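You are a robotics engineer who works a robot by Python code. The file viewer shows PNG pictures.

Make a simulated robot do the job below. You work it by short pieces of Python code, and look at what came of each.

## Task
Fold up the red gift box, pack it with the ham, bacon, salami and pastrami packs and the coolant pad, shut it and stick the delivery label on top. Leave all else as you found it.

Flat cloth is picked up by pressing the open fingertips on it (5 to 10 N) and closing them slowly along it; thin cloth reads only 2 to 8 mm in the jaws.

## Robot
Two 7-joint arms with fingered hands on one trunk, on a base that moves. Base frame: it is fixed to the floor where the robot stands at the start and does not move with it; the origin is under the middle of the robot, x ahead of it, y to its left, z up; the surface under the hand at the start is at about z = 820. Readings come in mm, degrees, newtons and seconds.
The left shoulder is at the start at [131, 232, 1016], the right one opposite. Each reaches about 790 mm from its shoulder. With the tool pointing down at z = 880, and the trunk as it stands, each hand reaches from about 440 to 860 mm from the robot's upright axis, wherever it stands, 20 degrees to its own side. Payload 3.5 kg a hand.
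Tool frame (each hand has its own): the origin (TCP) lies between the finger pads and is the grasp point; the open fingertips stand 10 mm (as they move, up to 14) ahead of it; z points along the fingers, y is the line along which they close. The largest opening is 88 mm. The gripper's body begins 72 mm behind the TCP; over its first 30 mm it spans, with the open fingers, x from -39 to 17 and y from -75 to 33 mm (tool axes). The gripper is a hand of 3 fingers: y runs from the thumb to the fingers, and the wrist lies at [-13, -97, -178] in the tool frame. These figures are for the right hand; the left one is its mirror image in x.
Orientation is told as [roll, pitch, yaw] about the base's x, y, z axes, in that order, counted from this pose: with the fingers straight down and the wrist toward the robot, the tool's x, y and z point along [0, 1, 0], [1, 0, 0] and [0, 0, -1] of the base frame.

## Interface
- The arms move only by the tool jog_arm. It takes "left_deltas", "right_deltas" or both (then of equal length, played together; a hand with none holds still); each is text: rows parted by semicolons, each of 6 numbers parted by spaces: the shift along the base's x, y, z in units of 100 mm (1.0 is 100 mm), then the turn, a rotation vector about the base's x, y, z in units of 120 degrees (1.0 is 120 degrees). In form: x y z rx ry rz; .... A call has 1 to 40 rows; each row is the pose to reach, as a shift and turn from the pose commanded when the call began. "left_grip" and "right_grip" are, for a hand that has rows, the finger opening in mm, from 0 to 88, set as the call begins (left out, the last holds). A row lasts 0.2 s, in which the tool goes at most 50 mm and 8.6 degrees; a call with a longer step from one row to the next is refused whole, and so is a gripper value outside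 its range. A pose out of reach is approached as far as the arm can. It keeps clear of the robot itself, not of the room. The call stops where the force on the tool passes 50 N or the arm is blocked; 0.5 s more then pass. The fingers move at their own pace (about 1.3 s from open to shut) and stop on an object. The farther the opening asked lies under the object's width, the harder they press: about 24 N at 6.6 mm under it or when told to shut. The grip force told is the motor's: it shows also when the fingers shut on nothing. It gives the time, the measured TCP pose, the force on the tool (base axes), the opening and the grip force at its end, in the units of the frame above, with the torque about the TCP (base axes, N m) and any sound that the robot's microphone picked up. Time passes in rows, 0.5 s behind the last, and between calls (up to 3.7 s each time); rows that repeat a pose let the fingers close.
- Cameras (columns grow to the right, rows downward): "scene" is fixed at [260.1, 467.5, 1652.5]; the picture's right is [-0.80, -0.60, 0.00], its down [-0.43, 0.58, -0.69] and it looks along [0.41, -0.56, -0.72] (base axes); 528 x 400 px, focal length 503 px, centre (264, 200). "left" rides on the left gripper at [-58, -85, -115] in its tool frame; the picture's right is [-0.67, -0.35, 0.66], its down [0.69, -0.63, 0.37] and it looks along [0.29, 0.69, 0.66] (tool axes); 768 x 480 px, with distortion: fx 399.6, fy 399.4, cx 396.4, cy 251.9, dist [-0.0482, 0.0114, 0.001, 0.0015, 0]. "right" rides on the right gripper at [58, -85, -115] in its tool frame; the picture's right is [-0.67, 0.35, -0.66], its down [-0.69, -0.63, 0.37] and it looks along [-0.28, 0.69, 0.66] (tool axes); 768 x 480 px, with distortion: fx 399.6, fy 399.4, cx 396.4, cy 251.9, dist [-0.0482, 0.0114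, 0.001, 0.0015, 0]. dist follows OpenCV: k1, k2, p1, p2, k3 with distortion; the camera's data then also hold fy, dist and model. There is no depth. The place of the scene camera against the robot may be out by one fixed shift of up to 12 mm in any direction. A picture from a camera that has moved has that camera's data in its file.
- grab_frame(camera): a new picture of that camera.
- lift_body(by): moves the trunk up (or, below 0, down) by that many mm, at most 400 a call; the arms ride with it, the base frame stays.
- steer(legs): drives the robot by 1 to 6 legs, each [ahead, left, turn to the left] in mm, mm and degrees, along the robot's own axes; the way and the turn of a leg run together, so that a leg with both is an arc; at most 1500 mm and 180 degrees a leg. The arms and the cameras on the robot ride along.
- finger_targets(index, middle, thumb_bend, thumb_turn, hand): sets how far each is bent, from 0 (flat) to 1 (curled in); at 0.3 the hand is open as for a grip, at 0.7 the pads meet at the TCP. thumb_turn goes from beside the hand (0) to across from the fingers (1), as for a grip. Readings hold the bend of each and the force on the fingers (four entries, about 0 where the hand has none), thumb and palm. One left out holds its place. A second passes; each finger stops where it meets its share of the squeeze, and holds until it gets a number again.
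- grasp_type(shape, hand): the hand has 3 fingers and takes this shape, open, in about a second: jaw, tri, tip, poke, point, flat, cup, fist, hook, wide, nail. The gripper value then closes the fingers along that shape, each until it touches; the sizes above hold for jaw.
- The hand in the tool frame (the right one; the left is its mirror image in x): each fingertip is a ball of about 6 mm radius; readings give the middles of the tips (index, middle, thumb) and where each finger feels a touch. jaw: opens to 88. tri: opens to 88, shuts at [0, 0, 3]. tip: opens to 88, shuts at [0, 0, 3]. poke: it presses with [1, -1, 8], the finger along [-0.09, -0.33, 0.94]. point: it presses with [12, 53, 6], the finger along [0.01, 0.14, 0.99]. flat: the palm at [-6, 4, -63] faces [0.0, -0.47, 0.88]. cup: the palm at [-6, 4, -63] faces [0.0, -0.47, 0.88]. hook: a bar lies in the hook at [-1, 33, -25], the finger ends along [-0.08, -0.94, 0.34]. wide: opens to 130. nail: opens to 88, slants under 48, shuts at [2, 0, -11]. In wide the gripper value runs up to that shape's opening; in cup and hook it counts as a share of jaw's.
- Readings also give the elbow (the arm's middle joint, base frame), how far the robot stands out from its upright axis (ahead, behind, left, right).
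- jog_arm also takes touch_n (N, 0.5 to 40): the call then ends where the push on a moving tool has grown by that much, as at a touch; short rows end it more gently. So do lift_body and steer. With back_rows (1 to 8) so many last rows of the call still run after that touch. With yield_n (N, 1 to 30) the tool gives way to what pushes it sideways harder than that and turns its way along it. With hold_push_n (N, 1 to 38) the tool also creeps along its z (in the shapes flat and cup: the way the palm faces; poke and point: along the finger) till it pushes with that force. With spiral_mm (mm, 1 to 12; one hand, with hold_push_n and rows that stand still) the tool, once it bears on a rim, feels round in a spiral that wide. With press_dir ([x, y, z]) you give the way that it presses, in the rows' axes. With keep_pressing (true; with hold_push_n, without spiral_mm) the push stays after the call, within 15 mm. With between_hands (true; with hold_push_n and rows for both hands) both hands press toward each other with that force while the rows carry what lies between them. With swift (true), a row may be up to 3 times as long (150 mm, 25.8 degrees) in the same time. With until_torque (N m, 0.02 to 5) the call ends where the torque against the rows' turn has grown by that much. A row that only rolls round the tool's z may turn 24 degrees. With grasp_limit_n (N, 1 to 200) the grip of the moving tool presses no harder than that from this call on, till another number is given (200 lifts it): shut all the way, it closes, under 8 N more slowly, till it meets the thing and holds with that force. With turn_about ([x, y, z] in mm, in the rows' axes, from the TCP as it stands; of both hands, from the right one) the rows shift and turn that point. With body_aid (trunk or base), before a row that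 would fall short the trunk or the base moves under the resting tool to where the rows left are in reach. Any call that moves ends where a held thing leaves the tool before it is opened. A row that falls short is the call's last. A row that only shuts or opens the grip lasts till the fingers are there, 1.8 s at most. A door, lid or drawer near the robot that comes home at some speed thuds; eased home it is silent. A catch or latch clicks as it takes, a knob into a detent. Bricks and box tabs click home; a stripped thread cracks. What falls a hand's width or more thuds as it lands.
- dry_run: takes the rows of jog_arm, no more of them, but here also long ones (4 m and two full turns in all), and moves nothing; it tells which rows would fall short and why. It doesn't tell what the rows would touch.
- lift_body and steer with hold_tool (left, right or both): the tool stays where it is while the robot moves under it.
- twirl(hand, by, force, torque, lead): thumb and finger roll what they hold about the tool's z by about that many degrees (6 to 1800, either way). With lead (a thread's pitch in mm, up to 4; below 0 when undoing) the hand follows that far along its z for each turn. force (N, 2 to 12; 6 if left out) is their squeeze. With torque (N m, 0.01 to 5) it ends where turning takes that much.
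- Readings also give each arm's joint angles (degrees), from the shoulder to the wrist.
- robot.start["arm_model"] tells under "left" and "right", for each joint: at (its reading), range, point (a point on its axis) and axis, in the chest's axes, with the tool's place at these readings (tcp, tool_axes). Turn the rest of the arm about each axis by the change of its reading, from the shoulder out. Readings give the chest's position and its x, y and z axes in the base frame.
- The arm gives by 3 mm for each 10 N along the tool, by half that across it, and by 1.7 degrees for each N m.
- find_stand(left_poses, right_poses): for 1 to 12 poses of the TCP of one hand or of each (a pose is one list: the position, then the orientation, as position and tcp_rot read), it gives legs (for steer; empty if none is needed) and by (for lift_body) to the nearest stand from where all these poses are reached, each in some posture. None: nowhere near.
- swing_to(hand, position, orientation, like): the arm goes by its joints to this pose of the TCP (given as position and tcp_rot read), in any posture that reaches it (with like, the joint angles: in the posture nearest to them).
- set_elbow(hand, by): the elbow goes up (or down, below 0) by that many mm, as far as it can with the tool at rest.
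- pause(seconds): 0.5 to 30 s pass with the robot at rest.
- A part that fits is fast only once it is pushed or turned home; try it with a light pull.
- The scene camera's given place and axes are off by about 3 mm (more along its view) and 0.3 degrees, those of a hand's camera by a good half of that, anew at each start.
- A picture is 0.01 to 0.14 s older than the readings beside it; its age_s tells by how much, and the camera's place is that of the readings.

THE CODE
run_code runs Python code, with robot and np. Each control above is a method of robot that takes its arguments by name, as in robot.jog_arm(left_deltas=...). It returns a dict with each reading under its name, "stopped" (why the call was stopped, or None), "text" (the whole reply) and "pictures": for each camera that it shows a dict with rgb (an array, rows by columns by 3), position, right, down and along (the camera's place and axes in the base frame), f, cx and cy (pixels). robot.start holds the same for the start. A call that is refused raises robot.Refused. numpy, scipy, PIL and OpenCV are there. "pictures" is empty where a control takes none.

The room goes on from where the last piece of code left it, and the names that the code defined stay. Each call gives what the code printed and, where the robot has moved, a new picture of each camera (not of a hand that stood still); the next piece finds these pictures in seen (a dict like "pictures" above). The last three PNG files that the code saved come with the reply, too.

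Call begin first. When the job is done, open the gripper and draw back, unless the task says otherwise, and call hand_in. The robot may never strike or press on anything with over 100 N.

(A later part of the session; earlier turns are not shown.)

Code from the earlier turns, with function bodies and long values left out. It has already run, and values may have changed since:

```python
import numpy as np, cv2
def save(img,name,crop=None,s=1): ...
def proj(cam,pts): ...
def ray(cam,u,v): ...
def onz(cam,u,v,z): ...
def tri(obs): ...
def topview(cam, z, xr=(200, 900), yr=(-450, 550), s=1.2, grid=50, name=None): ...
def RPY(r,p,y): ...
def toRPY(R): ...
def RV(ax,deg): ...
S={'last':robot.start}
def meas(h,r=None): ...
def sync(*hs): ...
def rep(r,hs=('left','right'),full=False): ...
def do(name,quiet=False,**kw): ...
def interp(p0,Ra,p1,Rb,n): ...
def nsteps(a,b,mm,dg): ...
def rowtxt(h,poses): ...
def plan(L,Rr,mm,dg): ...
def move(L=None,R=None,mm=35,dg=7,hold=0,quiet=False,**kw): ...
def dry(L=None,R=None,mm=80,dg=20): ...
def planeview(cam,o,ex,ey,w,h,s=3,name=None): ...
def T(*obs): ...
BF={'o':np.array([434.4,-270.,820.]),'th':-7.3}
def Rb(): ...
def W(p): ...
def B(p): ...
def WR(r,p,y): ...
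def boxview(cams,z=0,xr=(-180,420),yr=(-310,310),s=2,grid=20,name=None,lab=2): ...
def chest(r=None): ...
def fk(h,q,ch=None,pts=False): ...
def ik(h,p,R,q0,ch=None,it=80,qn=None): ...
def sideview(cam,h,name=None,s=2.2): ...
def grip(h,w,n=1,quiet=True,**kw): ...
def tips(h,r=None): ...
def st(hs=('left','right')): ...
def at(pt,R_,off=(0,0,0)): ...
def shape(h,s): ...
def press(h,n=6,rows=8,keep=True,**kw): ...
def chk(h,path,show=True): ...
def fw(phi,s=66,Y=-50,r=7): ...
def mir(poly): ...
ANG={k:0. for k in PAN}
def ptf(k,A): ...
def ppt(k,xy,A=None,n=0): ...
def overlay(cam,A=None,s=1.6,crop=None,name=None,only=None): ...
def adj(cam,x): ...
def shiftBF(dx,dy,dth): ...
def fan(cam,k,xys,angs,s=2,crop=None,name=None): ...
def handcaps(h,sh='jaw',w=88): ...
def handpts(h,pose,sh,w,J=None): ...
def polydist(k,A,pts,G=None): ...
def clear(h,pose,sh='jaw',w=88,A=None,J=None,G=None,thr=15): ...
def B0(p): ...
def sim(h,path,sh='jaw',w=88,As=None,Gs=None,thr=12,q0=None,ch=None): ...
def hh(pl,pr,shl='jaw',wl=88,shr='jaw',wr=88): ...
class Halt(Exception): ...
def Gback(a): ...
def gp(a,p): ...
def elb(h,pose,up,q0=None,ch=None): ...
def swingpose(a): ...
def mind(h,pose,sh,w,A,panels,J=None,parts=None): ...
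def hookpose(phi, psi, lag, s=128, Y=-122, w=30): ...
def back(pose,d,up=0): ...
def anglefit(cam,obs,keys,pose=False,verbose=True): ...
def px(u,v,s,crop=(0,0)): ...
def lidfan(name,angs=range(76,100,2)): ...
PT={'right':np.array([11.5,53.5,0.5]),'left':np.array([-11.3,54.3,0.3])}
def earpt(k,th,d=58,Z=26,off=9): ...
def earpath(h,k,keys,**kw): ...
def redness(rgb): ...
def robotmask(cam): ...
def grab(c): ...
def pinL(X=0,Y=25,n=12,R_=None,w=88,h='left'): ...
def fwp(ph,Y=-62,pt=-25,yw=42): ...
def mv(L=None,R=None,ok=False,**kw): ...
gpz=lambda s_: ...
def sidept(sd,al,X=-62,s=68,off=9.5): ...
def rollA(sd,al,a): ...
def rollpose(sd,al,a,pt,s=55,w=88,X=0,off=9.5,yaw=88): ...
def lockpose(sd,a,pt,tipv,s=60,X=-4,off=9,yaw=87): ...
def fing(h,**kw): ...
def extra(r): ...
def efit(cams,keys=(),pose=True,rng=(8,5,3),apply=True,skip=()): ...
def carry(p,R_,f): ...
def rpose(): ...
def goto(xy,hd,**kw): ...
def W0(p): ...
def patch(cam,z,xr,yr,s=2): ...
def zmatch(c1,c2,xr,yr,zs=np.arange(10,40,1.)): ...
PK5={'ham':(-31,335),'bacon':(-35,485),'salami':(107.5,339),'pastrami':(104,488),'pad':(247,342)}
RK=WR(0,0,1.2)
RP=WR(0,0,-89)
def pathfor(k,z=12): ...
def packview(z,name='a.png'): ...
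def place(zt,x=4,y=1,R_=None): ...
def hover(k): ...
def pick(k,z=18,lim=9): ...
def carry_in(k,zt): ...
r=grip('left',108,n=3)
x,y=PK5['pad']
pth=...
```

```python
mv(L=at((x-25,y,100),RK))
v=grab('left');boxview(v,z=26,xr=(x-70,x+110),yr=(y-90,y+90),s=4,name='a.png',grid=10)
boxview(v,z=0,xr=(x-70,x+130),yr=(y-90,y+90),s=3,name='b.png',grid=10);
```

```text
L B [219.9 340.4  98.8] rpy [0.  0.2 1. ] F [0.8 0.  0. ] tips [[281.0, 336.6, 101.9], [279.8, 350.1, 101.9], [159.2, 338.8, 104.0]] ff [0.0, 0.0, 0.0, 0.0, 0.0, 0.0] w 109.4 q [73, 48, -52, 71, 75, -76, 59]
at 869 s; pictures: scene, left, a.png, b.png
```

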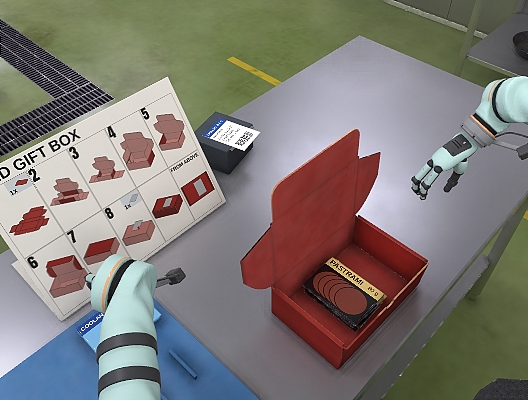

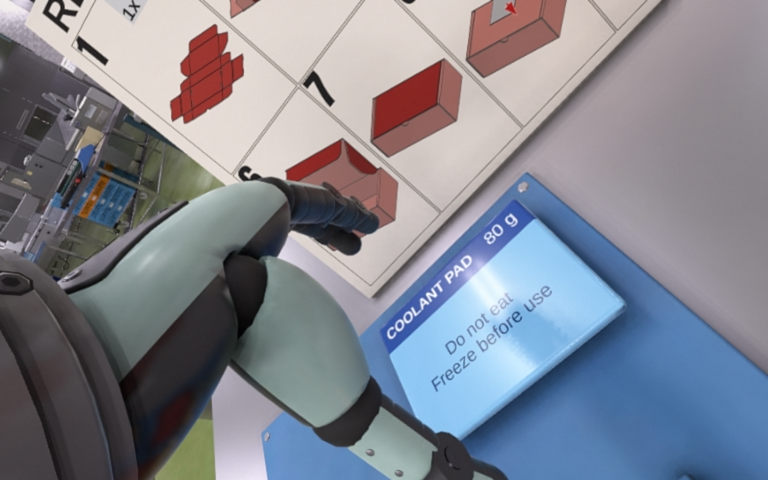

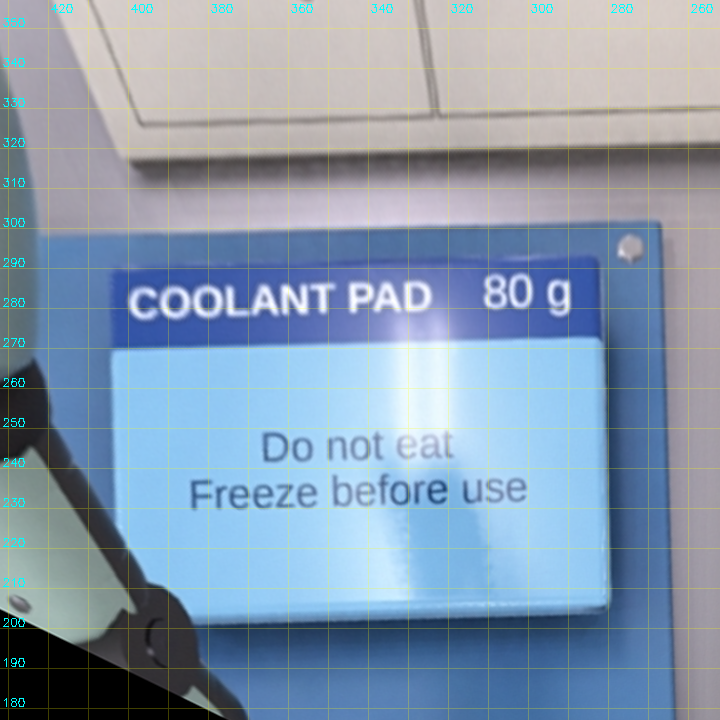

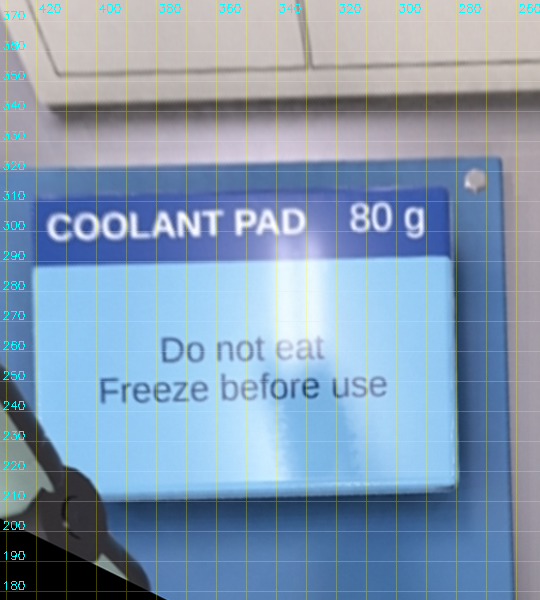

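```python
PK5['pad']=(247.5,342)
pick('pad')
x,y=PK5['pad']
r=mv(L=[at((x-40,y-10,70),WR(0,0,-15)),at((40,300,100),WR(0,0,-50)),at((-10,250,118),WR(0,0,-70)),at((-4,140,118),RP),at((3,2,115),RP),at((4,2,66),RP)],mm=28,dg=6)
print(r['left_touch'])
packview(B(meas('left')[0])[2]+4);
```

```text
L B [251.  344.3  48.2] rpy [0.  0.  1.4] F [0.7 0.  0.2] tips [[312.1, 340.9, 51.5], [310.8, 354.4, 51.5], [190.3, 342.3, 53.2]] ff [0.1, 0.0, 0.1, 0.0, 0.1, 0.0] w 109.4 q [73, 40, -52, 54, 70, -65, 49]
L B [246.3 340.7  14.2] rpy [0.  0.1 0.8] F [ 0.  -0.2  0.2] tips [[307.4, 336.7, 17.4], [306.3, 350.1, 17.4], [185.7, 339.3, 19.3]] ff [0.0, 0.0, 0.1, 0.1, 0.0, 0.0] w 109.4 q [71, 38, -53, 52, 68, -61, 48]
L B [247.6 342.4  19.4] rpy [ 0.  -0.3  1.2] F [ 0. -1.  0.] tips [[308.7, 338.8, 23.0], [307.5, 352.3, 23.0], [186.9, 340.5, 24.1]] ff [0.0, 0.0, 0.0, 0.0, 0.0, 0.0] w 109.4 q [71, 38, -53, 53, 67, -62, 49]
L B [246.3 342.8  20.9] rpy [ 0.1 -0.3  1.2] F [-0.9 -0.6  4. ] tips [[296.7, 338.5, 19.4], [294.2, 352.9, 16.3], [193.8, 341.4, 20.2]] ff [6.8, 2.7, 0.0, 0.0, 9.9, 0.1] w 87.6 q [71, 38, -53, 53, 68, -62, 48]
9.4 [[-4.9, 43.9, -5.3], [9.0, 44.8, 3.7], [-0.5, -46.6, -5.6]] []
L B [247.1 343.1  47. ] rpy [ 0.  -0.5  1.2] F [-0.7  0.4 -1. ] tips [[296.5, 339.4, 45.4], [294.9, 353.7, 44.2], [194.8, 342.5, 46.8]] ff [6.3, 3.3, 0.0, 0.0, 9.2, 0.0] w 86.9 q [72, 40, -52, 56, 69, -66, 50]
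[0.04, -0.25, -0.51] [-0.01, 0.01, -0.01] [[-4.8, 44.2, -4.3], [9.6, 43.8, 2.0], [-0.1, -46.2, -4.1]]
L B [ 2.9  0.9 65. ] rpy [  0.   -0.3 -88.6] F [ 0.6  0.1 -0.3] tips [[-0.6, -48.5, 63.3], [13.5, -46.7, 61.6], [1.3, 53.1, 63.5]] ff [4.8, 3.6, 0.0, 0.1, 8.2, 0.0] w 87.9 q [75, 24, -60, 86, 100, -72, 0]
[[-5.4, 43.3, -2.4], [8.8, 43.6, 4.0], [-0.1, -45.7, -3.4]]
at 882 s; pictures: scene, left, a.png
```

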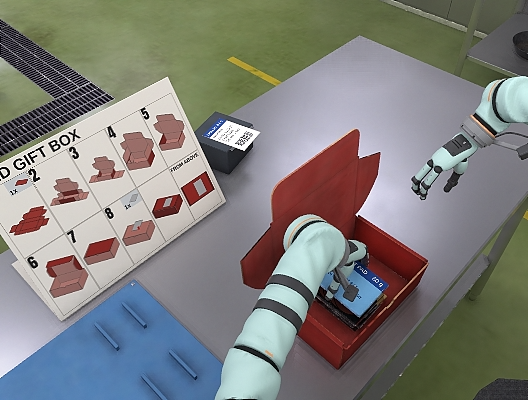

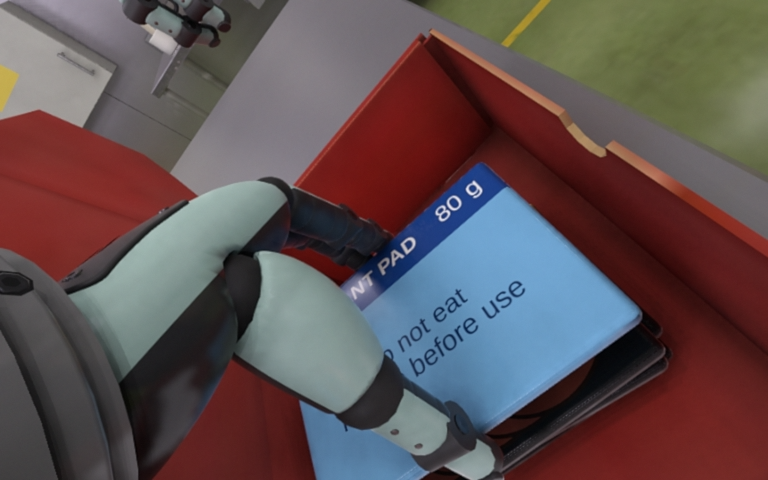

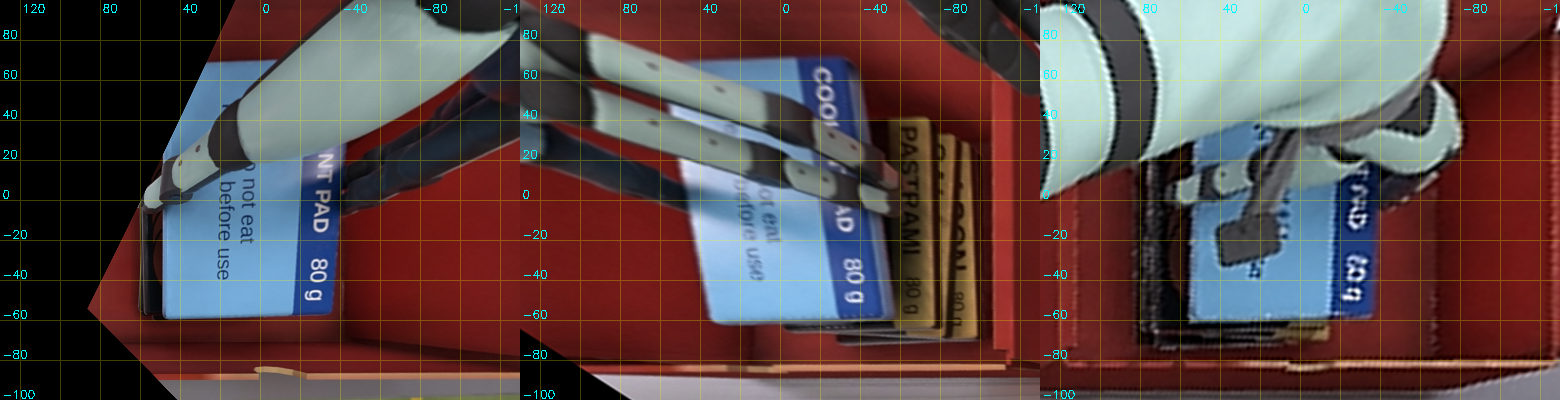

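```python
sync('left')
r=mv(L=at((5,3,32),RP),mm=3,touch_n=2.5)
r=grip('left',108,n=3,grasp_limit_n=200);st(['left']);print(extra(r));sync('left')
mv(L=at((0,2,120),RP),mm=15,ok=True)
mv(L=at((-25,200,150),WR(0,-5,-65)))
shape('left','jaw')
cl,cr,cs=packview(43,'b.png')
efit([cs,cr,cl],['F','K','lid','tuck','DL','DR'],rng=(8,5,3))
overlay(cs,s=3.5,crop=(220,110,450,380),name='a.png')
```

```text
["stopped in row 12 (left hand): the force on the tool changed by as much as was asked; the commanded pose now lies on the row's line, as far along as the tool got"]
L B [ 6.4  4.4 40.7] rpy [  0.   -0.3 -89.2] F [ 0.2 -0.3  0.3] tips [[2.4, -45.0, 39.0], [16.5, -43.4, 37.3], [6.4, 56.3, 39.5]] ff [5.1, 3.4, 0.1, 0.1, 8.2, 0.1] w 88.5 q [73, 23, -61, 84, 99, -71, -4]
L B [ 5.3  3.4 39.1] rpy [  0.1  -0.3 -89.2] F [-0.4  0.4 -0.1] tips [[2.2, -54.9, 43.3], [14.8, -55.6, 41.2], [4.1, 63.5, 42.7]] ff [0.1, 0.0, 0.1, 0.1, 0.0, 0.1] w 106.6 q [73, 22, -61, 84, 99, -71, -4]
[]
L B [ -0.5   5.2 122.3] rpy [ -0.3   0.1 -89.2] F [-0.2  0.4 -0.2] tips [[-3.5, -53.2, 126.1], [9.1, -53.8, 124.0], [-1.6, 65.3, 126.3]] ff [0.0, 0.0, 0.0, 0.0, 0.0, 0.0] w 106.6 q [81, 26, -58, 89, 107, -77, 5]
L B [-25.2 200.7 146.2] rpy [  0.2  -4.8 -65.3] F [ 0.8 -0.3 -0.2] tips [[-4.5, 146.6, 155.0], [7.3, 151.0, 153.0], [-50.7, 255.2, 145.1]] ff [0.0, 0.0, 0.0, 0.0, 0.0, 0.0] w 106.6 q [65, 66, -48, 124, 101, -66, 22]
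fit {'F': 87.1, 'K': 87.5, 'lid': -3.0, 'tuck': 2.6, 'DL': 0.0, 'DR': 1.3} pose [ 0.3 -1.   0.2] rms 0.60 617
at 891 s; pictures: scene, left, b.png, a.png
```

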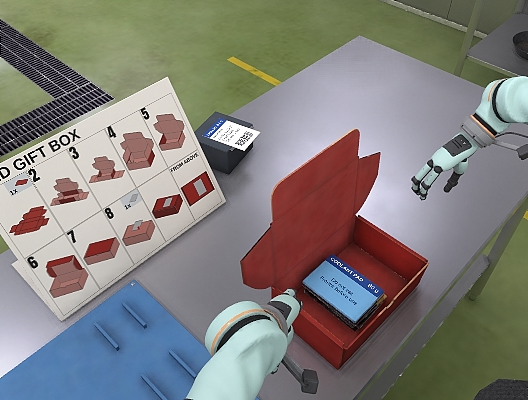

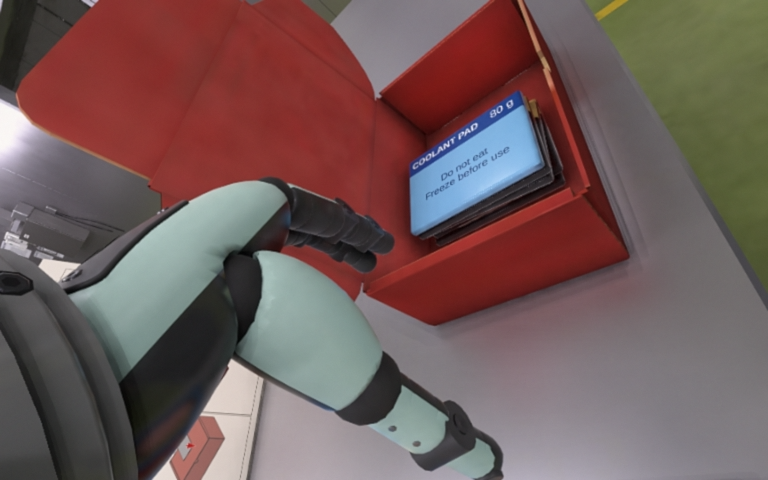

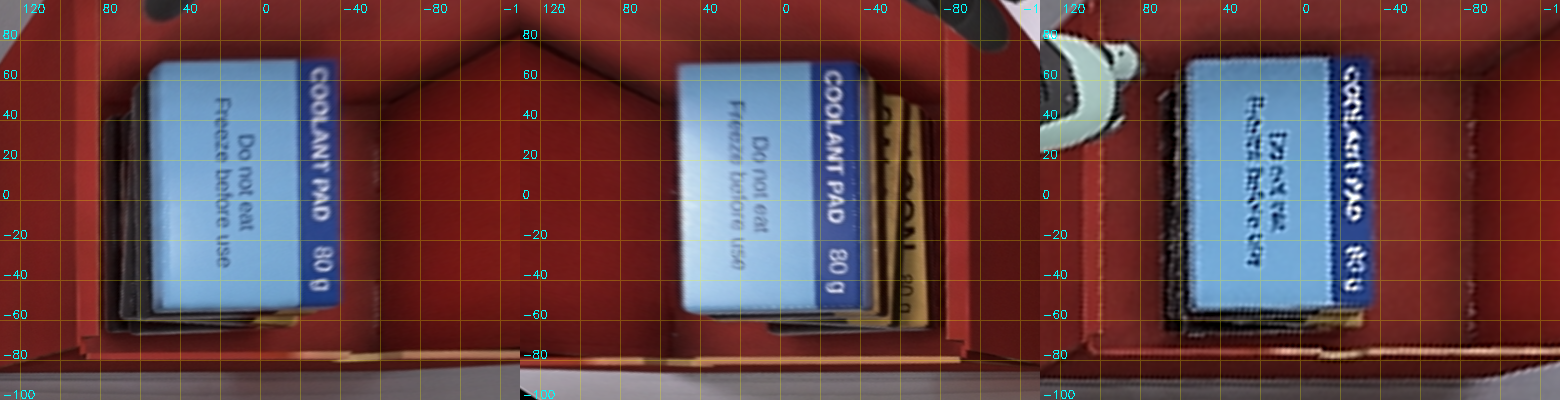

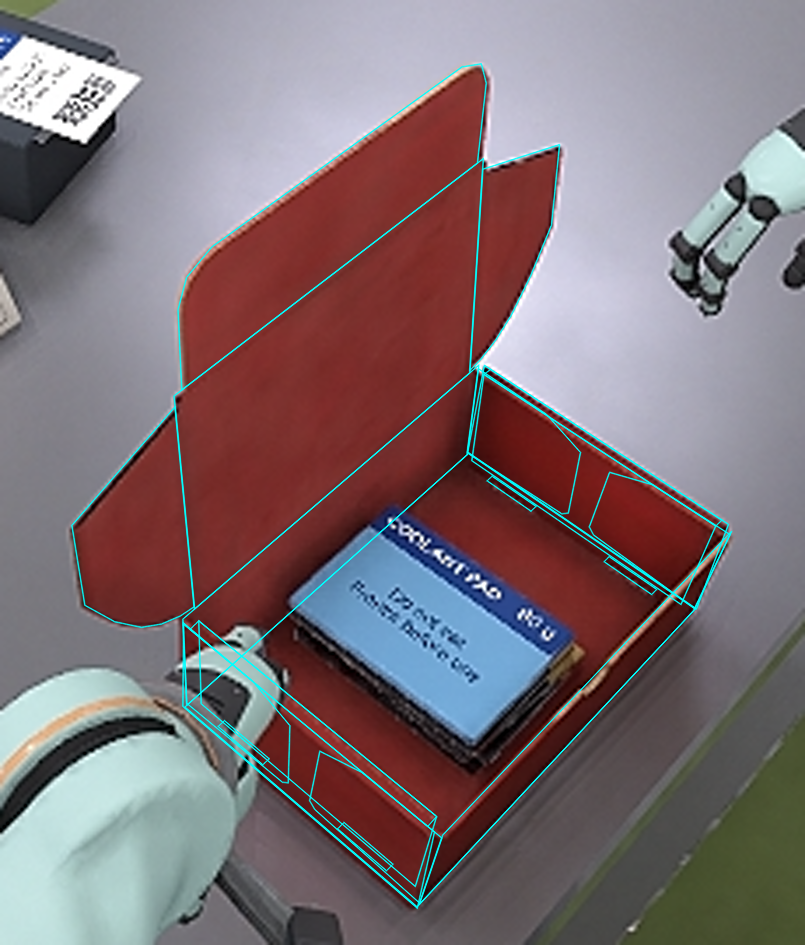

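```python
mv(L=at((-25,300,170),WR(0,-5,-60)),R=at((-20,-200,170),WR(0,-5,65)),left_grip=60)
goto(W([-525,0,0]),BF['th'])
def AXR(z,y):
    z=np.array(z,float);z/=np.linalg.norm(z);y=np.array(y,float);y-=z*(y@z);y/=np.linalg.norm(y)
    return Rb()@np.stack([np.cross(y,z),y,z],1)
def HS(h,a,up=0):
    "handshake pose; a: azimuth of tool z from +X toward the inside; up: tilt of the hand about box Y (fingers up)"
    sg=1 if h=='left' else -1;a=np.radians(a)
    return Rb()@RV([0,1,0],-up+1e-9)@Rb().T@AXR((np.cos(a),-sg*np.sin(a),0),(np.sin(a),sg*np.cos(a),0))
def lidpt(u,Y,n,A=None): return ppt('lid',(160+u,Y),A or ANG,n=n)
def tuckpt(d,Y,b,n=-8.3,A=None): return ppt('tuck',(315+d,Y),dict(A or ANG,tuck=b),n=n)
ANG.update(lid=-1.8,tuck=0,DL=0,DR=0,K=87.2)
print(lidpt(0,0,0),lidpt(155,0,0),lidpt(138,0,8.3))
RsL=HS('left',50,10)
stopL=at(lidpt(136,0,8.3),RsL,PT['left'])
pa=[at((-40,220,210),WR(-45,0,-20)),at((-20,100,210),RsL,PT['left']),at((40,0,210),RsL,PT['left']),stopL]
sim('left',pa,sh='point',thr=20,As=[ANG]*3+[dict(ANG,tuck=106)]);dry(L=pa)
TJ=(0,50,3)
bs=[-12,0,20,40,60,80,95,106]
pb=[at((-20,-130,300),WR(0,0,45)),at((40,-20,345),WR(0,0,15)),at((125,-5,340),WR(0,0,10),TJ)]+[at(tuckpt(54,-5,b),WR(0,-8+b*.0,10),TJ) for b in bs]
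sim('right',pb,thr=15,As=[ANG]*4+[dict(ANG,tuck=b) for b in bs[1:]]);dry(R=pb)
print([hh(stopL,q_,'point') for q_ in pb])
```

```text
L B [-26.4 295.8 172.8] rpy [ -0.1  -4.8 -59.8] F [-0.1 -0.1  0.4] tips [[-13.1, 262.0, 172.5], [-1.0, 269.4, 171.9], [-44.5, 327.3, 167.0]] ff [0.1, 0.0, 0.0, 0.1, 0.0, 0.1] w 60.6 q [56, 83, -39, 124, 115, -62, 8]
R B [ -21.5 -198.9  170.3] rpy [ 0.3 -4.9 65.1] F [-0.6 -0.1 -0.6] tips [[-14.1, -171.1, 168.6], [-2.1, -177.6, 169.6], [-33.8, -224.3, 164.2]] ff [0.1, 0.1, 0.1, 0.0, 0.0, 0.1] w 43.2 q [30, 89, -14, 113, 136, -70, -19]
leg [-59.4 -96.2  -0.8]
None [-60.1  25.3  -8.1]
L B [-83.1 194.1 173.1] rpy [ -0.1  -4.8 -60.4] F [ 0.4  0.4 -0.4] tips [[-70.2, 160.2, 172.8], [-58.0, 167.4, 172.2], [-100.9, 225.7, 167.3]] ff [0.0, 0.0, 0.1, 0.0, 0.0, 0.1] w 60.6 q [56, 83, -39, 124, 115, -62, 8]
R B [ -84.7 -301.1  169.9] rpy [ 0.1 -5.3 64.5] F [ 0.6 -0.1 -0.1] tips [[-77.0, -273.5, 168.4], [-65.1, -280.1, 169.4], [-97.3, -326.4, 163.6]] ff [0.0, 0.1, 0.0, 0.0, 0.0, 0.0] w 43.2 q [30, 90, -14, 113, 136, -70, -19]
[84.9  0.  80.4] [ 97.3   0.  234.9] [ 87.7   0.  218.6]
[-40. 220. 210.] [ 52  86 -39 107 140 -52  29]  
[-59.  65. 192.] [ 65  53 -90 133 101 106 -22]  
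[  1. -35. 192.] [ 73  34 -86 113 111 103 -22]  
[ 48. -35. 198.] [ 77  34 -86 104 118  94 -13]  index-lid:2 thumb-tuck:3 index-tuck:8 palm-tuck:8
every row is in reach
left fingertips at the last pose, as now bent (base frame): [[534.0, -73.0, 1027.0], [536.0, -73.0, 1014.0], [473.0, -111.0, 1013.0]]
[ -20. -130.  300.] [ 88  65 -46 107 118 -91  46]  
[ 40. -20. 345.] [ 111   43  -63   85  109 -102   84]  
[ 76. -14. 343.] [ 112   37  -65   73  106 -101   82]  
[ 71. -14. 280.] [104  42 -67  90  89 -92  91]  index-tuck:-1 middle-tuck:2
[ 61. -14. 284.] [105  43 -68  93  90 -94  93]  index-tuck:-8 middle-tuck:-6
[ 42. -14. 285.] [105  44 -68  97  91 -96  97]  index-tuck:-2 middle-tuck:1
[ 24. -14. 280.] [105  45 -69 102  92 -97 102]  index-tuck:-1 middle-tuck:1
[  8. -14. 268.] [105  46 -70 106  91 -98 105]  index-tuck:-1 middle-tuck:0
[ -2. -14. 253.] [104  47 -71 109  90 -98 109]  index-tuck:-1 middle-tuck:0
[ -6. -14. 239.] [103  46 -72 111  88 -98 110]  middle-tuck:-1 index-tuck:0
[ -6. -14. 228.] [101  46 -72 112  86 -97 111]  middle-tuck:-1 index-tuck:0
every row is in reach
right fingertips at the last pose, as now bent (base frame): [[479.0, -55.0, 1049.0], [480.0, -69.0, 1050.0], [423.0, -62.0, 1042.0]]
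[(107, 'thumb', 'index'), (112, 'index', 'index'), (116, 'index', 'index'), (48, 'thumb', 'thumb'), (52, 'thumb', 'thumb'), (56, 'thumb', 'thumb'), (56, 'index', 'index'), (45, 'thumb', 'index'), (29, 'thumb', 'index'), (16, 'thumb', 'index'), (6, 'thumb', 'index')]
at 894 s; pictures: scene, right, left
```

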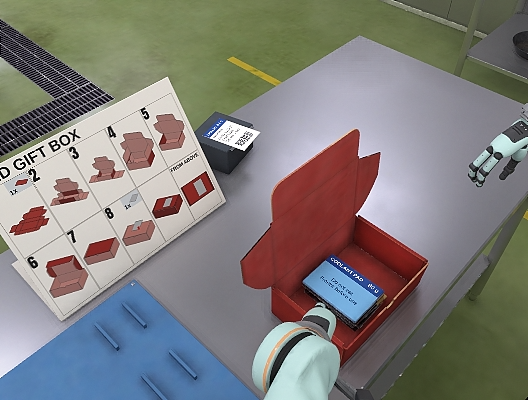

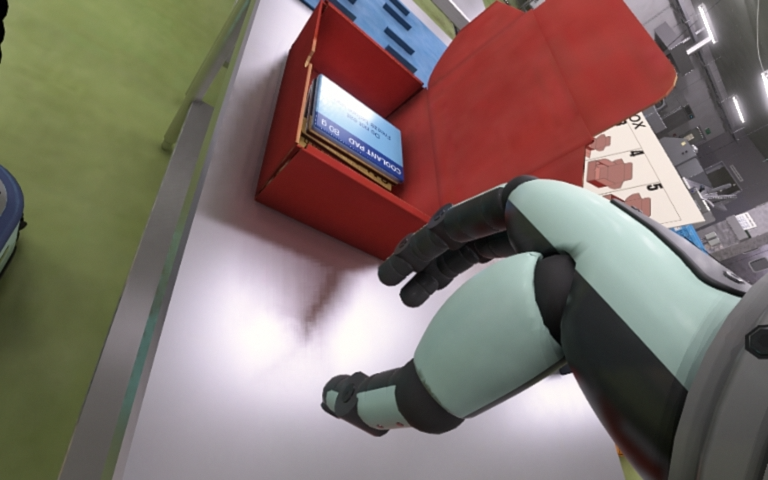

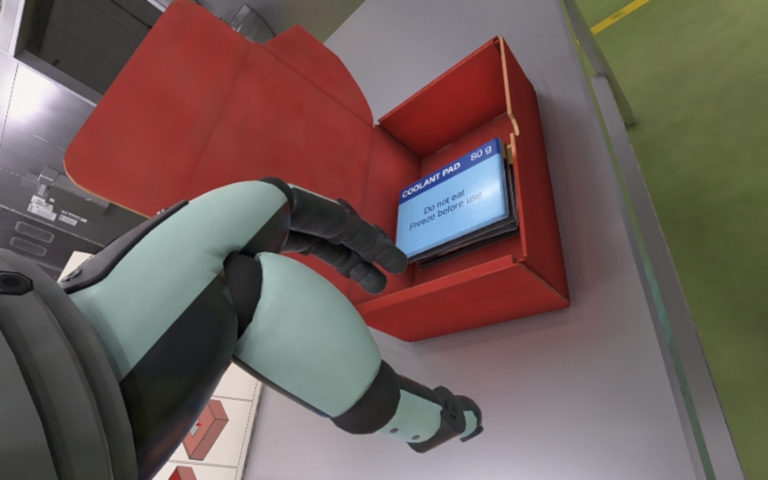

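```python
RsL=HS('left',52,10)
stopL=at(lidpt(133,22,8.3),RsL,PT['left'])
pa=[at((-40,220,210),WR(-45,0,-20)),at((-10,110,210),RsL,PT['left']),at((50,22,212),RsL,PT['left']),stopL]
sim('left',pa,sh='point',thr=20,As=[ANG]*3+[dict(ANG,tuck=106)]);dry(L=pa)
wj=44;TJ=(3,wj/2+6,3)
bs=[-14,0,20,40,60,80,95,105]
def Rt(b): return Rb()@RV([0,1,0],np.interp(b,[0,105],[10,-5]))@Rb().T@WR(0,0,28)
pb=[at((-20,-160,290),WR(0,0,50)),at((50,-40,345),WR(0,0,30)),at((125,-15,338),Rt(0),TJ)]+[at(tuckpt(54,-15,b),Rt(b),TJ) for b in bs]
sim('right',pb,w=wj,thr=15,As=[ANG]*4+[dict(ANG,tuck=b) for b in bs[1:]]);dry(R=pb)
print([hh(stopL,q_,'point',wr=wj) for q_ in pb])
```

```text
[-40. 220. 210.] [ 52  86 -39 107 140 -52  29]  
[-50.  77. 191.] [ 59  57 -83 132 105  94 -18]  
[ 10. -11. 193.] [ 67  39 -80 114 113  92 -19]  
[ 47. -11. 195.] [ 70  39 -80 107 117  85 -12]  index-lid:2 thumb-tuck:6 index-tuck:11 palm-tuck:11
every row is in reach
left fingertips at the last pose, as now bent (base frame): [[536.0, -50.0, 1024.0], [539.0, -51.0, 1011.0], [475.0, -87.0, 1009.0]]
[ -20. -160.  290.] [ 83  69 -43 106 122 -90  35]  
[ 50. -40. 345.] [105  45 -57  83 111 -97  61]  
[103. -31. 345.] [ 111   31  -58   48  118 -103   48]  
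[100. -31. 290.] [104  34 -59  59 114 -97  50]  index-tuck:11
[ 87. -31. 295.] [104  36 -59  63 114 -97  54]  index-tuck:-2 middle-tuck:5
[ 68. -31. 295.] [103  40 -60  74 112 -95  59]  index-tuck:-2 middle-tuck:5
[ 50. -31. 288.] [101  44 -60  84 108 -93  64]  index-tuck:-2 middle-tuck:4
[ 34. -31. 276.] [100  46 -61  92 104 -91  68]  index-tuck:-1 middle-tuck:3
[ 24. -31. 259.] [ 97  48 -62  99  98 -89  72]  index-tuck:-1 middle-tuck:1
[ 20. -31. 244.] [ 95  49 -62 103  93 -88  74]  index-tuck:-1 middle-tuck:0
[ 19. -31. 234.] [ 94  49 -63 104  90 -87  75]  middle-tuck:-1 index-tuck:0
every row is in reach
right fingertips at the last pose, as now bent (base frame): [[499.0, -68.0, 1053.0], [504.0, -81.0, 1054.0], [447.0, -91.0, 1050.0]]
[(158, 'thumb', 'index'), (123, 'index', 'index'), (121, 'index', 'index'), (72, 'index', 'index'), (72, 'index', 'index'), (70, 'index', 'index'), (67, 'index', 'index'), (57, 'thumb', 'index'), (44, 'thumb', 'index'), (34, 'thumb', 'index'), (28, 'thumb', 'index')]
at 894 s; pictures: scene
```

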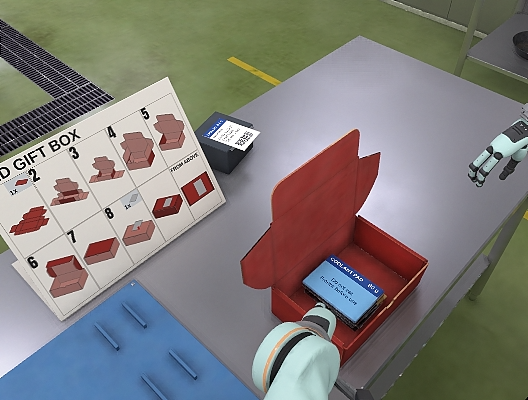

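```python
mv(L=pa[0],R=pb[0],right_grip=wj)
shape('left','point')
mv(L=pa[1:3],dg=6)
mv(R=pb[1:3])
cs=grab('scene');cl=grab('left');cr=grab('right')
efit([cs,cr,cl],['lid','tuck'],rng=(8,5,3))
overlay(cl,s=1.3,name='a.png')
print(S['last']['left_fingertips'],S['last']['left_elbow'])
```

```text
L B [-37.6 222.6 209.7] rpy [-45.   -0.  -19.9] F [-0.4  0.5 -0.1] tips [[-6.2, 204.5, 211.3], [-3.2, 213.7, 200.8], [-72.8, 233.4, 207.7]] ff [0.0, 0.0, 0.0, 0.1, 0.0, 0.1] w 60.6 q [51, 86, -38, 108, 139, -52, 30]
R B [ -17.6 -157.9  290.2] rpy [-0.2  0.3 50.1] F [-0.8 -0.8  0.6] tips [[-3.5, -133.2, 285.9], [6.5, -142.5, 287.1], [-36.4, -179.6, 286.6]] ff [0.1, 0.1, 0.0, 0.1, 0.0, 0.1] w 43.2 q [83, 69, -42, 107, 122, -91, 35]
L B [ 10.9 -11.7 192.5] rpy [-96.2  -7.9  38.6] F [ 0.2  0.3 -0.7] tips [[49.6, 20.3, 211.6], [-21.5, 22.8, 178.7], [15.1, 21.8, 208.2]] ff [0.0, 0.1, 0.0, 0.1, 0.0, 0.0] w 0.1 q [72, 39, -85, 115, 113, 97, -18]
R B [ 99.6 -30.9 345.4] rpy [ 5.   8.7 28.3] F [-0.6  1.  -1. ] tips [[120.9, -13.3, 337.6], [126.8, -25.7, 337.6], [73.7, -43.9, 346.1]] ff [0.0, 0.0, 0.0, 0.0, 0.0, 0.1] w 43.5 q [110, 34, -57, 53, 119, -104, 51]
fit {'lid': -1.9, 'tuck': 0.3} pose [-0.2  1.8 -0.1] rms 0.84 319
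[[-12.1, 52.3, 0.4], [8.0, -5.8, -48.3], [-14.7, 26.1, -22.1]] [326.2, 322.0, 1038.1]
at 905 s; pictures: scene, right, left, a.png
```

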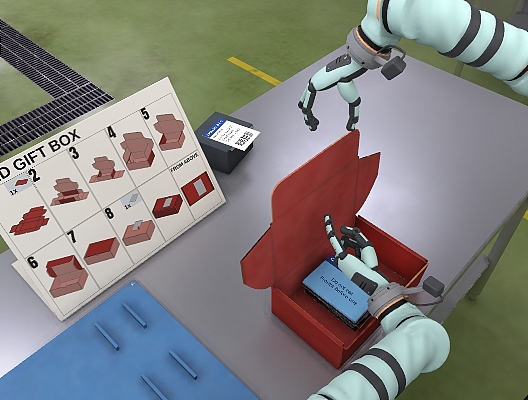

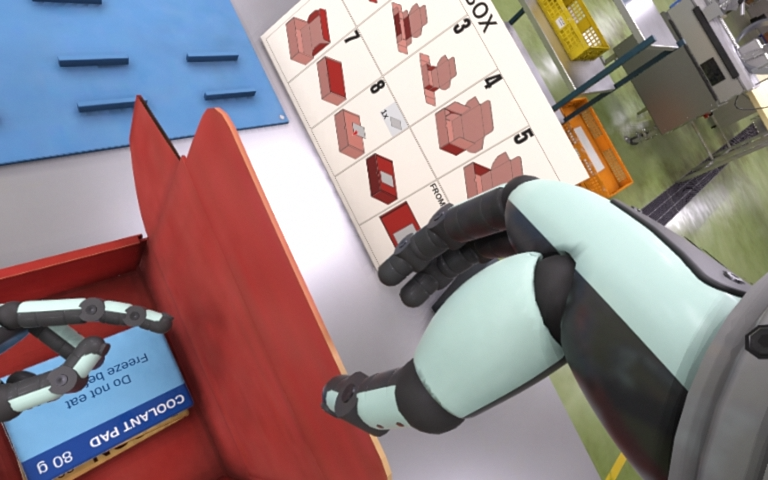

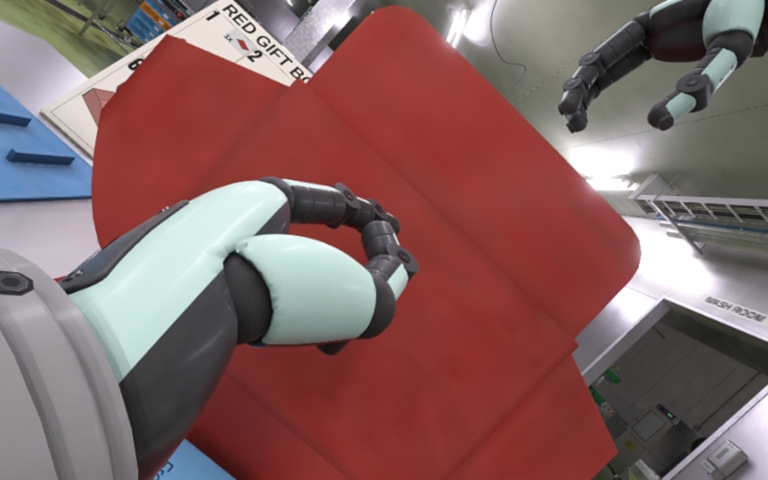

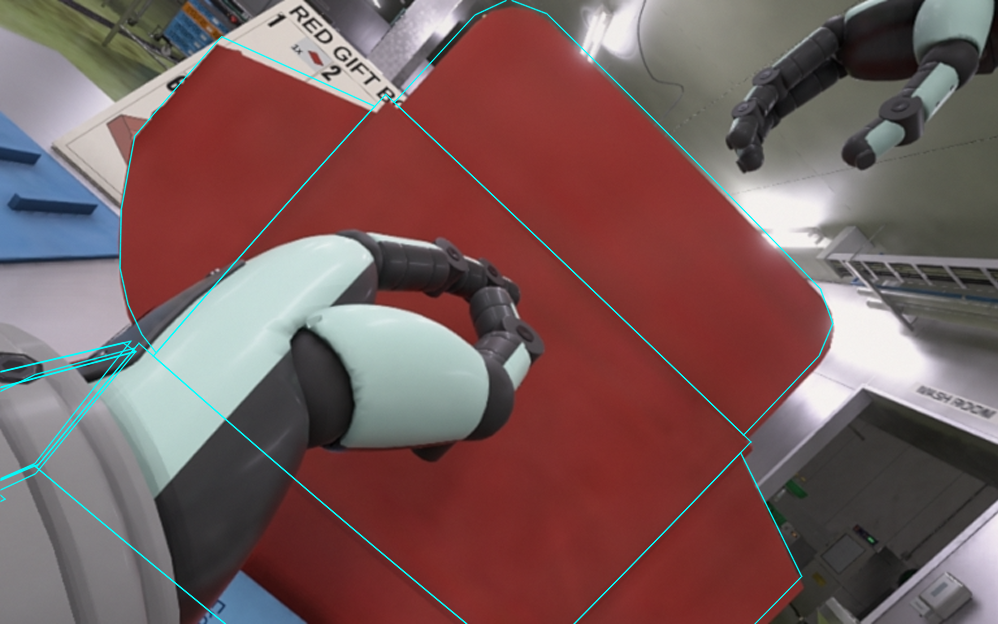

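```python
stopL=at(lidpt(133,22,8.0),RsL,PT['left'])
mv(L=stopL,mm=8)
pb2=[at(tuckpt(54,-15,b),Rt(b),TJ) for b in bs]
mv(R=pb2[0],mm=10)
r=mv(R=pb2[1:5],mm=8,dg=3);st(['left'])
cs=grab('scene');overlay(cs,dict(ANG,tuck=60),s=3,crop=(220,60,470,380),name='a.png')
r=mv(R=pb2[5:],mm=8,dg=3);st(['left'])
cs=grab('scene');overlay(cs,dict(ANG,tuck=105),s=3,crop=(220,60,470,380),name='b.png')
mv(R=[at(tuckpt(54,-15,b),Rt(b),TJ) for b in(90,70,50)]+[at((60,-25,335),Rt(50),TJ)],mm=12)
cs=grab('scene');cl=grab('left');cr=grab('right');ANG['tuck']=70
efit([cs,cr,cl],['lid','tuck'],rng=(20,12,8,5,3))
overlay(cs,s=3,crop=(220,60,470,380),name='c.png')
```

```text
L B [ 49.1 -10.8 195.2] rpy [-96.3  -7.9  38.6] F [-0.9  0.2  0.1] tips [[87.7, 21.2, 214.3], [16.6, 23.6, 181.3], [53.3, 22.7, 210.9]] ff [0.2, 0.0, 0.0, 0.0, 0.0, 0.0] w 0.1 q [74, 40, -85, 109, 117, 90, -12]
R B [103.3 -31.7 290.7] rpy [ 4.8  9.1 28.4] F [0.9 0.3 0.3] tips [[124.5, -14.2, 282.7], [130.4, -26.5, 282.7], [77.5, -44.9, 291.6]] ff [0.0, 0.1, 0.1, 0.0, 0.0, 0.0] w 43.5 q [104, 35, -58, 60, 113, -98, 52]
R B [ 35.3 -30.8 276.7] rpy [ 0.6  0.4 27.8] F [3.7 0.3 4.5] tips [[58.3, -13.2, 274.3], [63.4, -25.6, 273.4], [9.7, -43.8, 273.2]] ff [6.0, 0.0, 0.0, 0.1, 0.0, 0.1] w 44.8 q [99, 47, -59, 95, 103, -93, 71]
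L B [ 46.5 -11.3 194.8] rpy [-96.4  -8.2  38.6] F [-7.1 -2.   0.9] tips [[84.1, 19.5, 212.5], [14.1, 23.1, 180.8], [50.6, 22.2, 210.5]] ff [6.6, 0.0, 0.0, 0.1, 0.0, 0.0] w 0.1 q [74, 39, -85, 109, 117, 90, -12]
R B [ 18.1 -31.5 236.6] rpy [-2.9 -5.  28. ] F [1.5 0.3 6.1] tips [[37.8, -15.5, 235.2], [48.7, -26.8, 236.2], [-7.0, -44.6, 230.4]] ff [0.1, 4.9, 0.0, 0.1, 0.0, 0.1] w 43.4 q [94, 49, -61, 107, 89, -89, 78]
L B [ 46.4 -10.  194. ] rpy [-96.2  -7.9  38.7] F [-2.4 -0.6 -0.7] tips [[87.2, 27.5, 213.3], [13.9, 24.4, 180.2], [50.6, 23.5, 209.7]] ff [3.0, 0.0, 0.0, 0.0, 0.0, 0.0] w 0.1 q [74, 39, -85, 109, 117, 90, -12]
R B [ 36.7 -40.8 338.8] rpy [ 1.4  2.3 28.1] F [-0.4  0.2  0.1] tips [[58.9, -22.9, 333.6], [65.3, -35.9, 332.9], [11.0, -53.9, 336.3]] ff [0.1, 0.0, 0.0, 0.1, 0.0, 0.0] w 43.3 q [106, 47, -58, 87, 114, -99, 68]
fit {'lid': -0.2, 'tuck': 67.1} pose [15.4  5.7 -6. ] rms 0.80 317
at 915 s; pictures: scene, right, left, a.png, b.png, c.png
```

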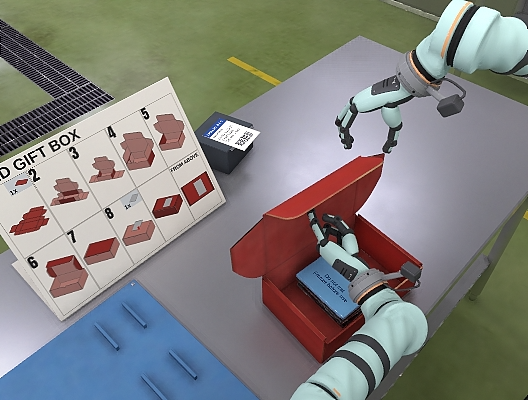

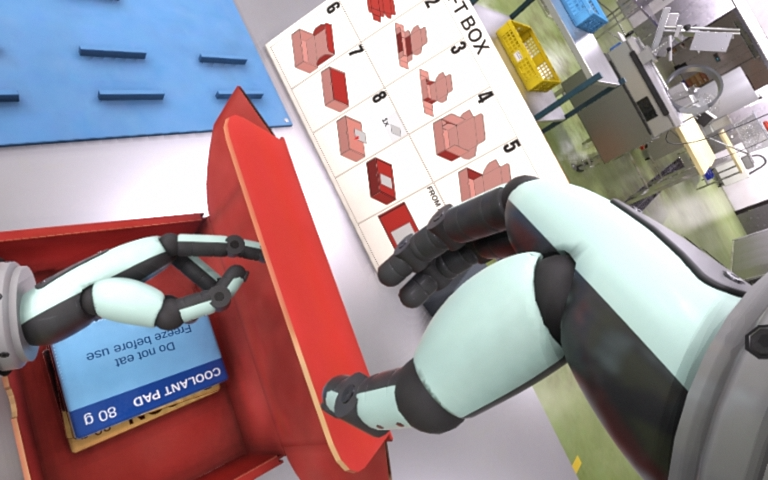

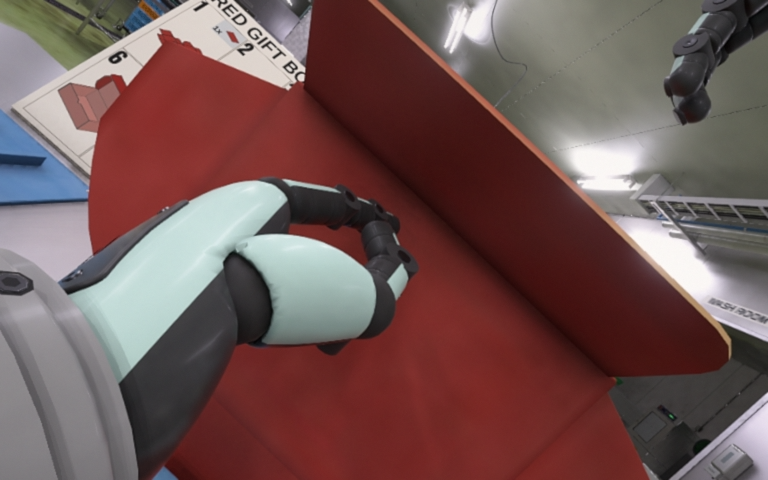

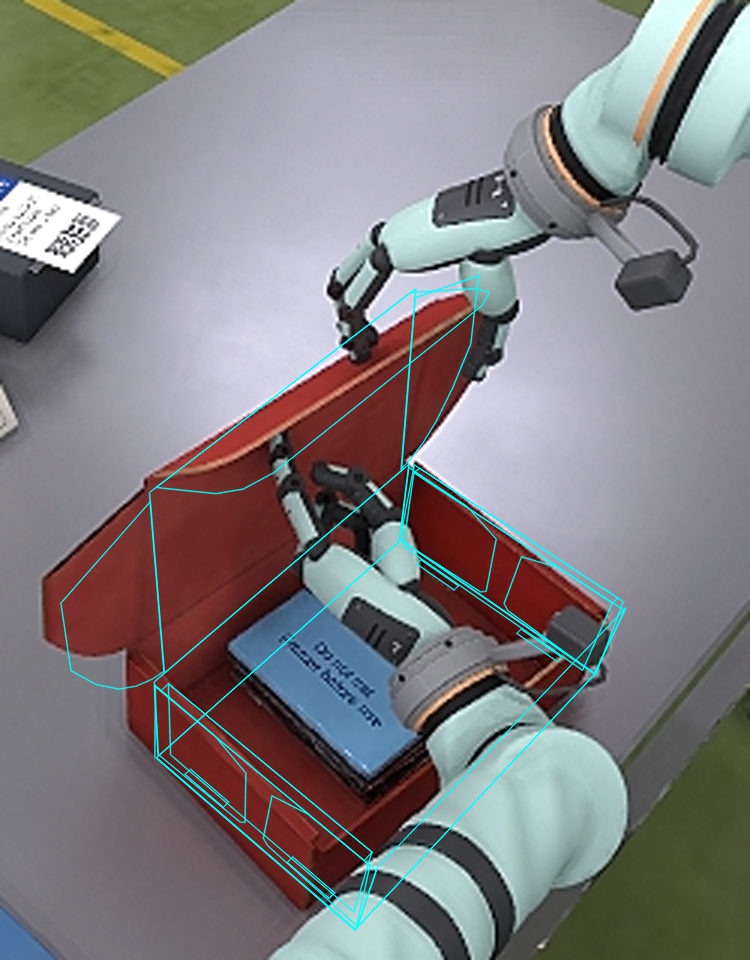

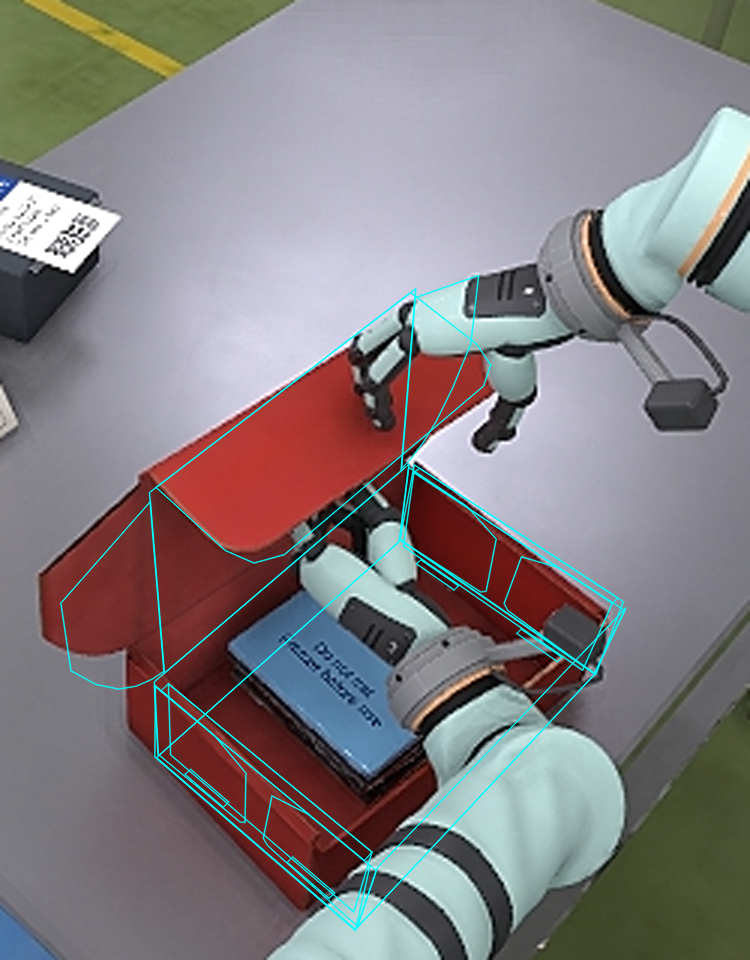

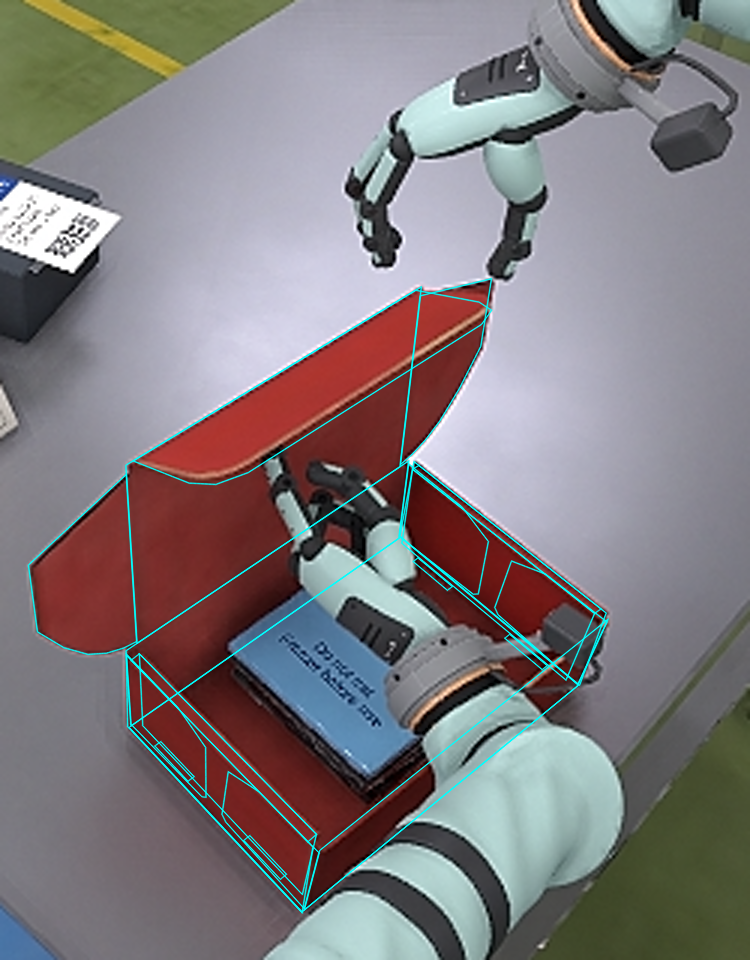

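```python
st();print(ANG,B([*rpose()[:2],820]),B0(BF['o']))
def flappt(sd,u,d,b,n=-8.3,A=None):
    sg=1 if sd=='L' else -1
    return ppt('D'+sd,(160+u,sg*(114+d)),dict(A or ANG,**{'D'+sd:b}),n=n)
RsL=HS('left',45,8)
pa=[at(lidpt(120,20,35),RsL,PT['left']),at(lidpt(104,-74,30),RsL,PT['left']),at(lidpt(104,-74,8.3),RsL,PT['left'])]
sim('left',pa,sh='point',thr=20,As=[ANG]*2+[dict(ANG,DR=90)]);dry(L=pa)
bs=[-14,0,20,40,60,75,90]
def Rh(h,b): return HS(h,np.interp(b,[0,90],[92,84]),4)
pb=[at((10,-200,320),WR(20,0,30)),at((30,-290,230),WR(60,0,15)),at(flappt('R',100,115,-10),Rh('right',0),TJ)]+[at(flappt('R',100,54,b),Rh('right',b),TJ) for b in bs]
sim('right',pb,w=wj,thr=15,As=[ANG]*4+[dict(ANG,DR=b) for b in bs[1:]]);dry(R=pb)
print([hh(pa[-1],q_,'point',wr=wj) for q_ in pb])
```

```text
L B [ 34.6 -12.4 194.2] rpy [-96.2  -7.9  44.6] F [-0.3  0.5  0. ] tips [[69.6, 25.1, 213.1], [-1.3, 18.4, 180.4], [35.3, 21.4, 209.9]] ff [0.0, 0.1, 0.0, 0.0, 0.1, 0.0] w 0.1 q [74, 40, -85, 109, 117, 90, -12]
R B [ 26.  -44.  338.8] rpy [ 1.4  2.3 34.1] F [-0.5  0.2  0.1] tips [[46.3, -23.9, 333.6], [54.0, -36.1, 332.9], [1.9, -59.8, 336.3]] ff [0.1, 0.0, 0.0, 0.1, 0.0, 0.0] w 43.3 q [106, 47, -58, 87, 114, -99, 68]
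{'floor': 0.0, 'F': 87.12911757574913, 'K': 87.2, 'FL': 90, 'FR': 90, 'KL': 90, 'KR': 90, 'lid': -0.24356140285281477, 'tuck': 67.14692025779414, 'DL': 0, 'DR': 0, 'SL': 90, 'TL': 82, 'IL': 98, 'SR': 90, 'TR': 82, 'IR': 98} [-534.7  -66.3    0. ] [ 10.9 229.    0. ]
[ 20. -18. 186.] [ 73  38 -85 110 117  93 -14]  
[  24. -112.  169.] [ 74  20 -85  96 116  96 -17]  flange-F:17
[  45. -112.  168.] [ 75  20 -85  91 119  92 -13]  index-lid:2 wristbody-F:14 wrist-F:17 flange-F:18 middle-DR:20
every row is in reach
left fingertips at the last pose, as now bent (base frame): [[533.0, -138.0, 1005.0], [461.0, -127.0, 974.0], [499.0, -132.0, 1003.0]]
[  10. -200.  320.] [ 83  75 -43  99 127 -85  54]  
[  30. -290.  230.] [ 41  80 -25  91 151 -57  27]  
[  91. -230.  174.] [ 34  52 -18  82 154 -40  11]  
[  84. -168.  174.] [ 37  49 -25  88 147 -28  11]  index-DR:12 middle-DR:14
[  71. -172.  175.] [ 35  51 -24  91 146 -26  11]  index-DR:-1 middle-DR:1
[  52. -171.  176.] [ 31  53 -24  98 144 -20  11]  index-DR:-1 middle-DR:1
[  34. -163.  177.] [ 29  55 -26 104 141 -12  11]  index-DR:-1 middle-DR:1
[  20. -150.  178.] [ 29  57 -30 109 138  -3  10]  index-DR:-1 middle-DR:0
[  12. -137.  178.] [ 31  58 -34 112 136   4   9]  index-DR:-1 middle-DR:0
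[   8. -122.  178.] [ 34  59 -39 114 135  11   7]  middle-DR:-1 index-DR:0
every row is in reach
right fingertips at the last pose, as now bent (base frame): [[478.0, -171.0, 1005.0], [479.0, -171.0, 991.0], [425.0, -151.0, 996.0]]
[(154, 'thumb', 'index'), (189, 'thumb', 'index'), (134, 'middle', 'thumb'), (73, 'middle', 'thumb'), (74, 'middle', 'thumb'), (69, 'thumb', 'thumb'), (59, 'thumb', 'thumb'), (47, 'thumb', 'thumb'), (37, 'thumb', 'thumb'), (24, 'thumb', 'thumb')]
at 915 s; pictures: scene
```

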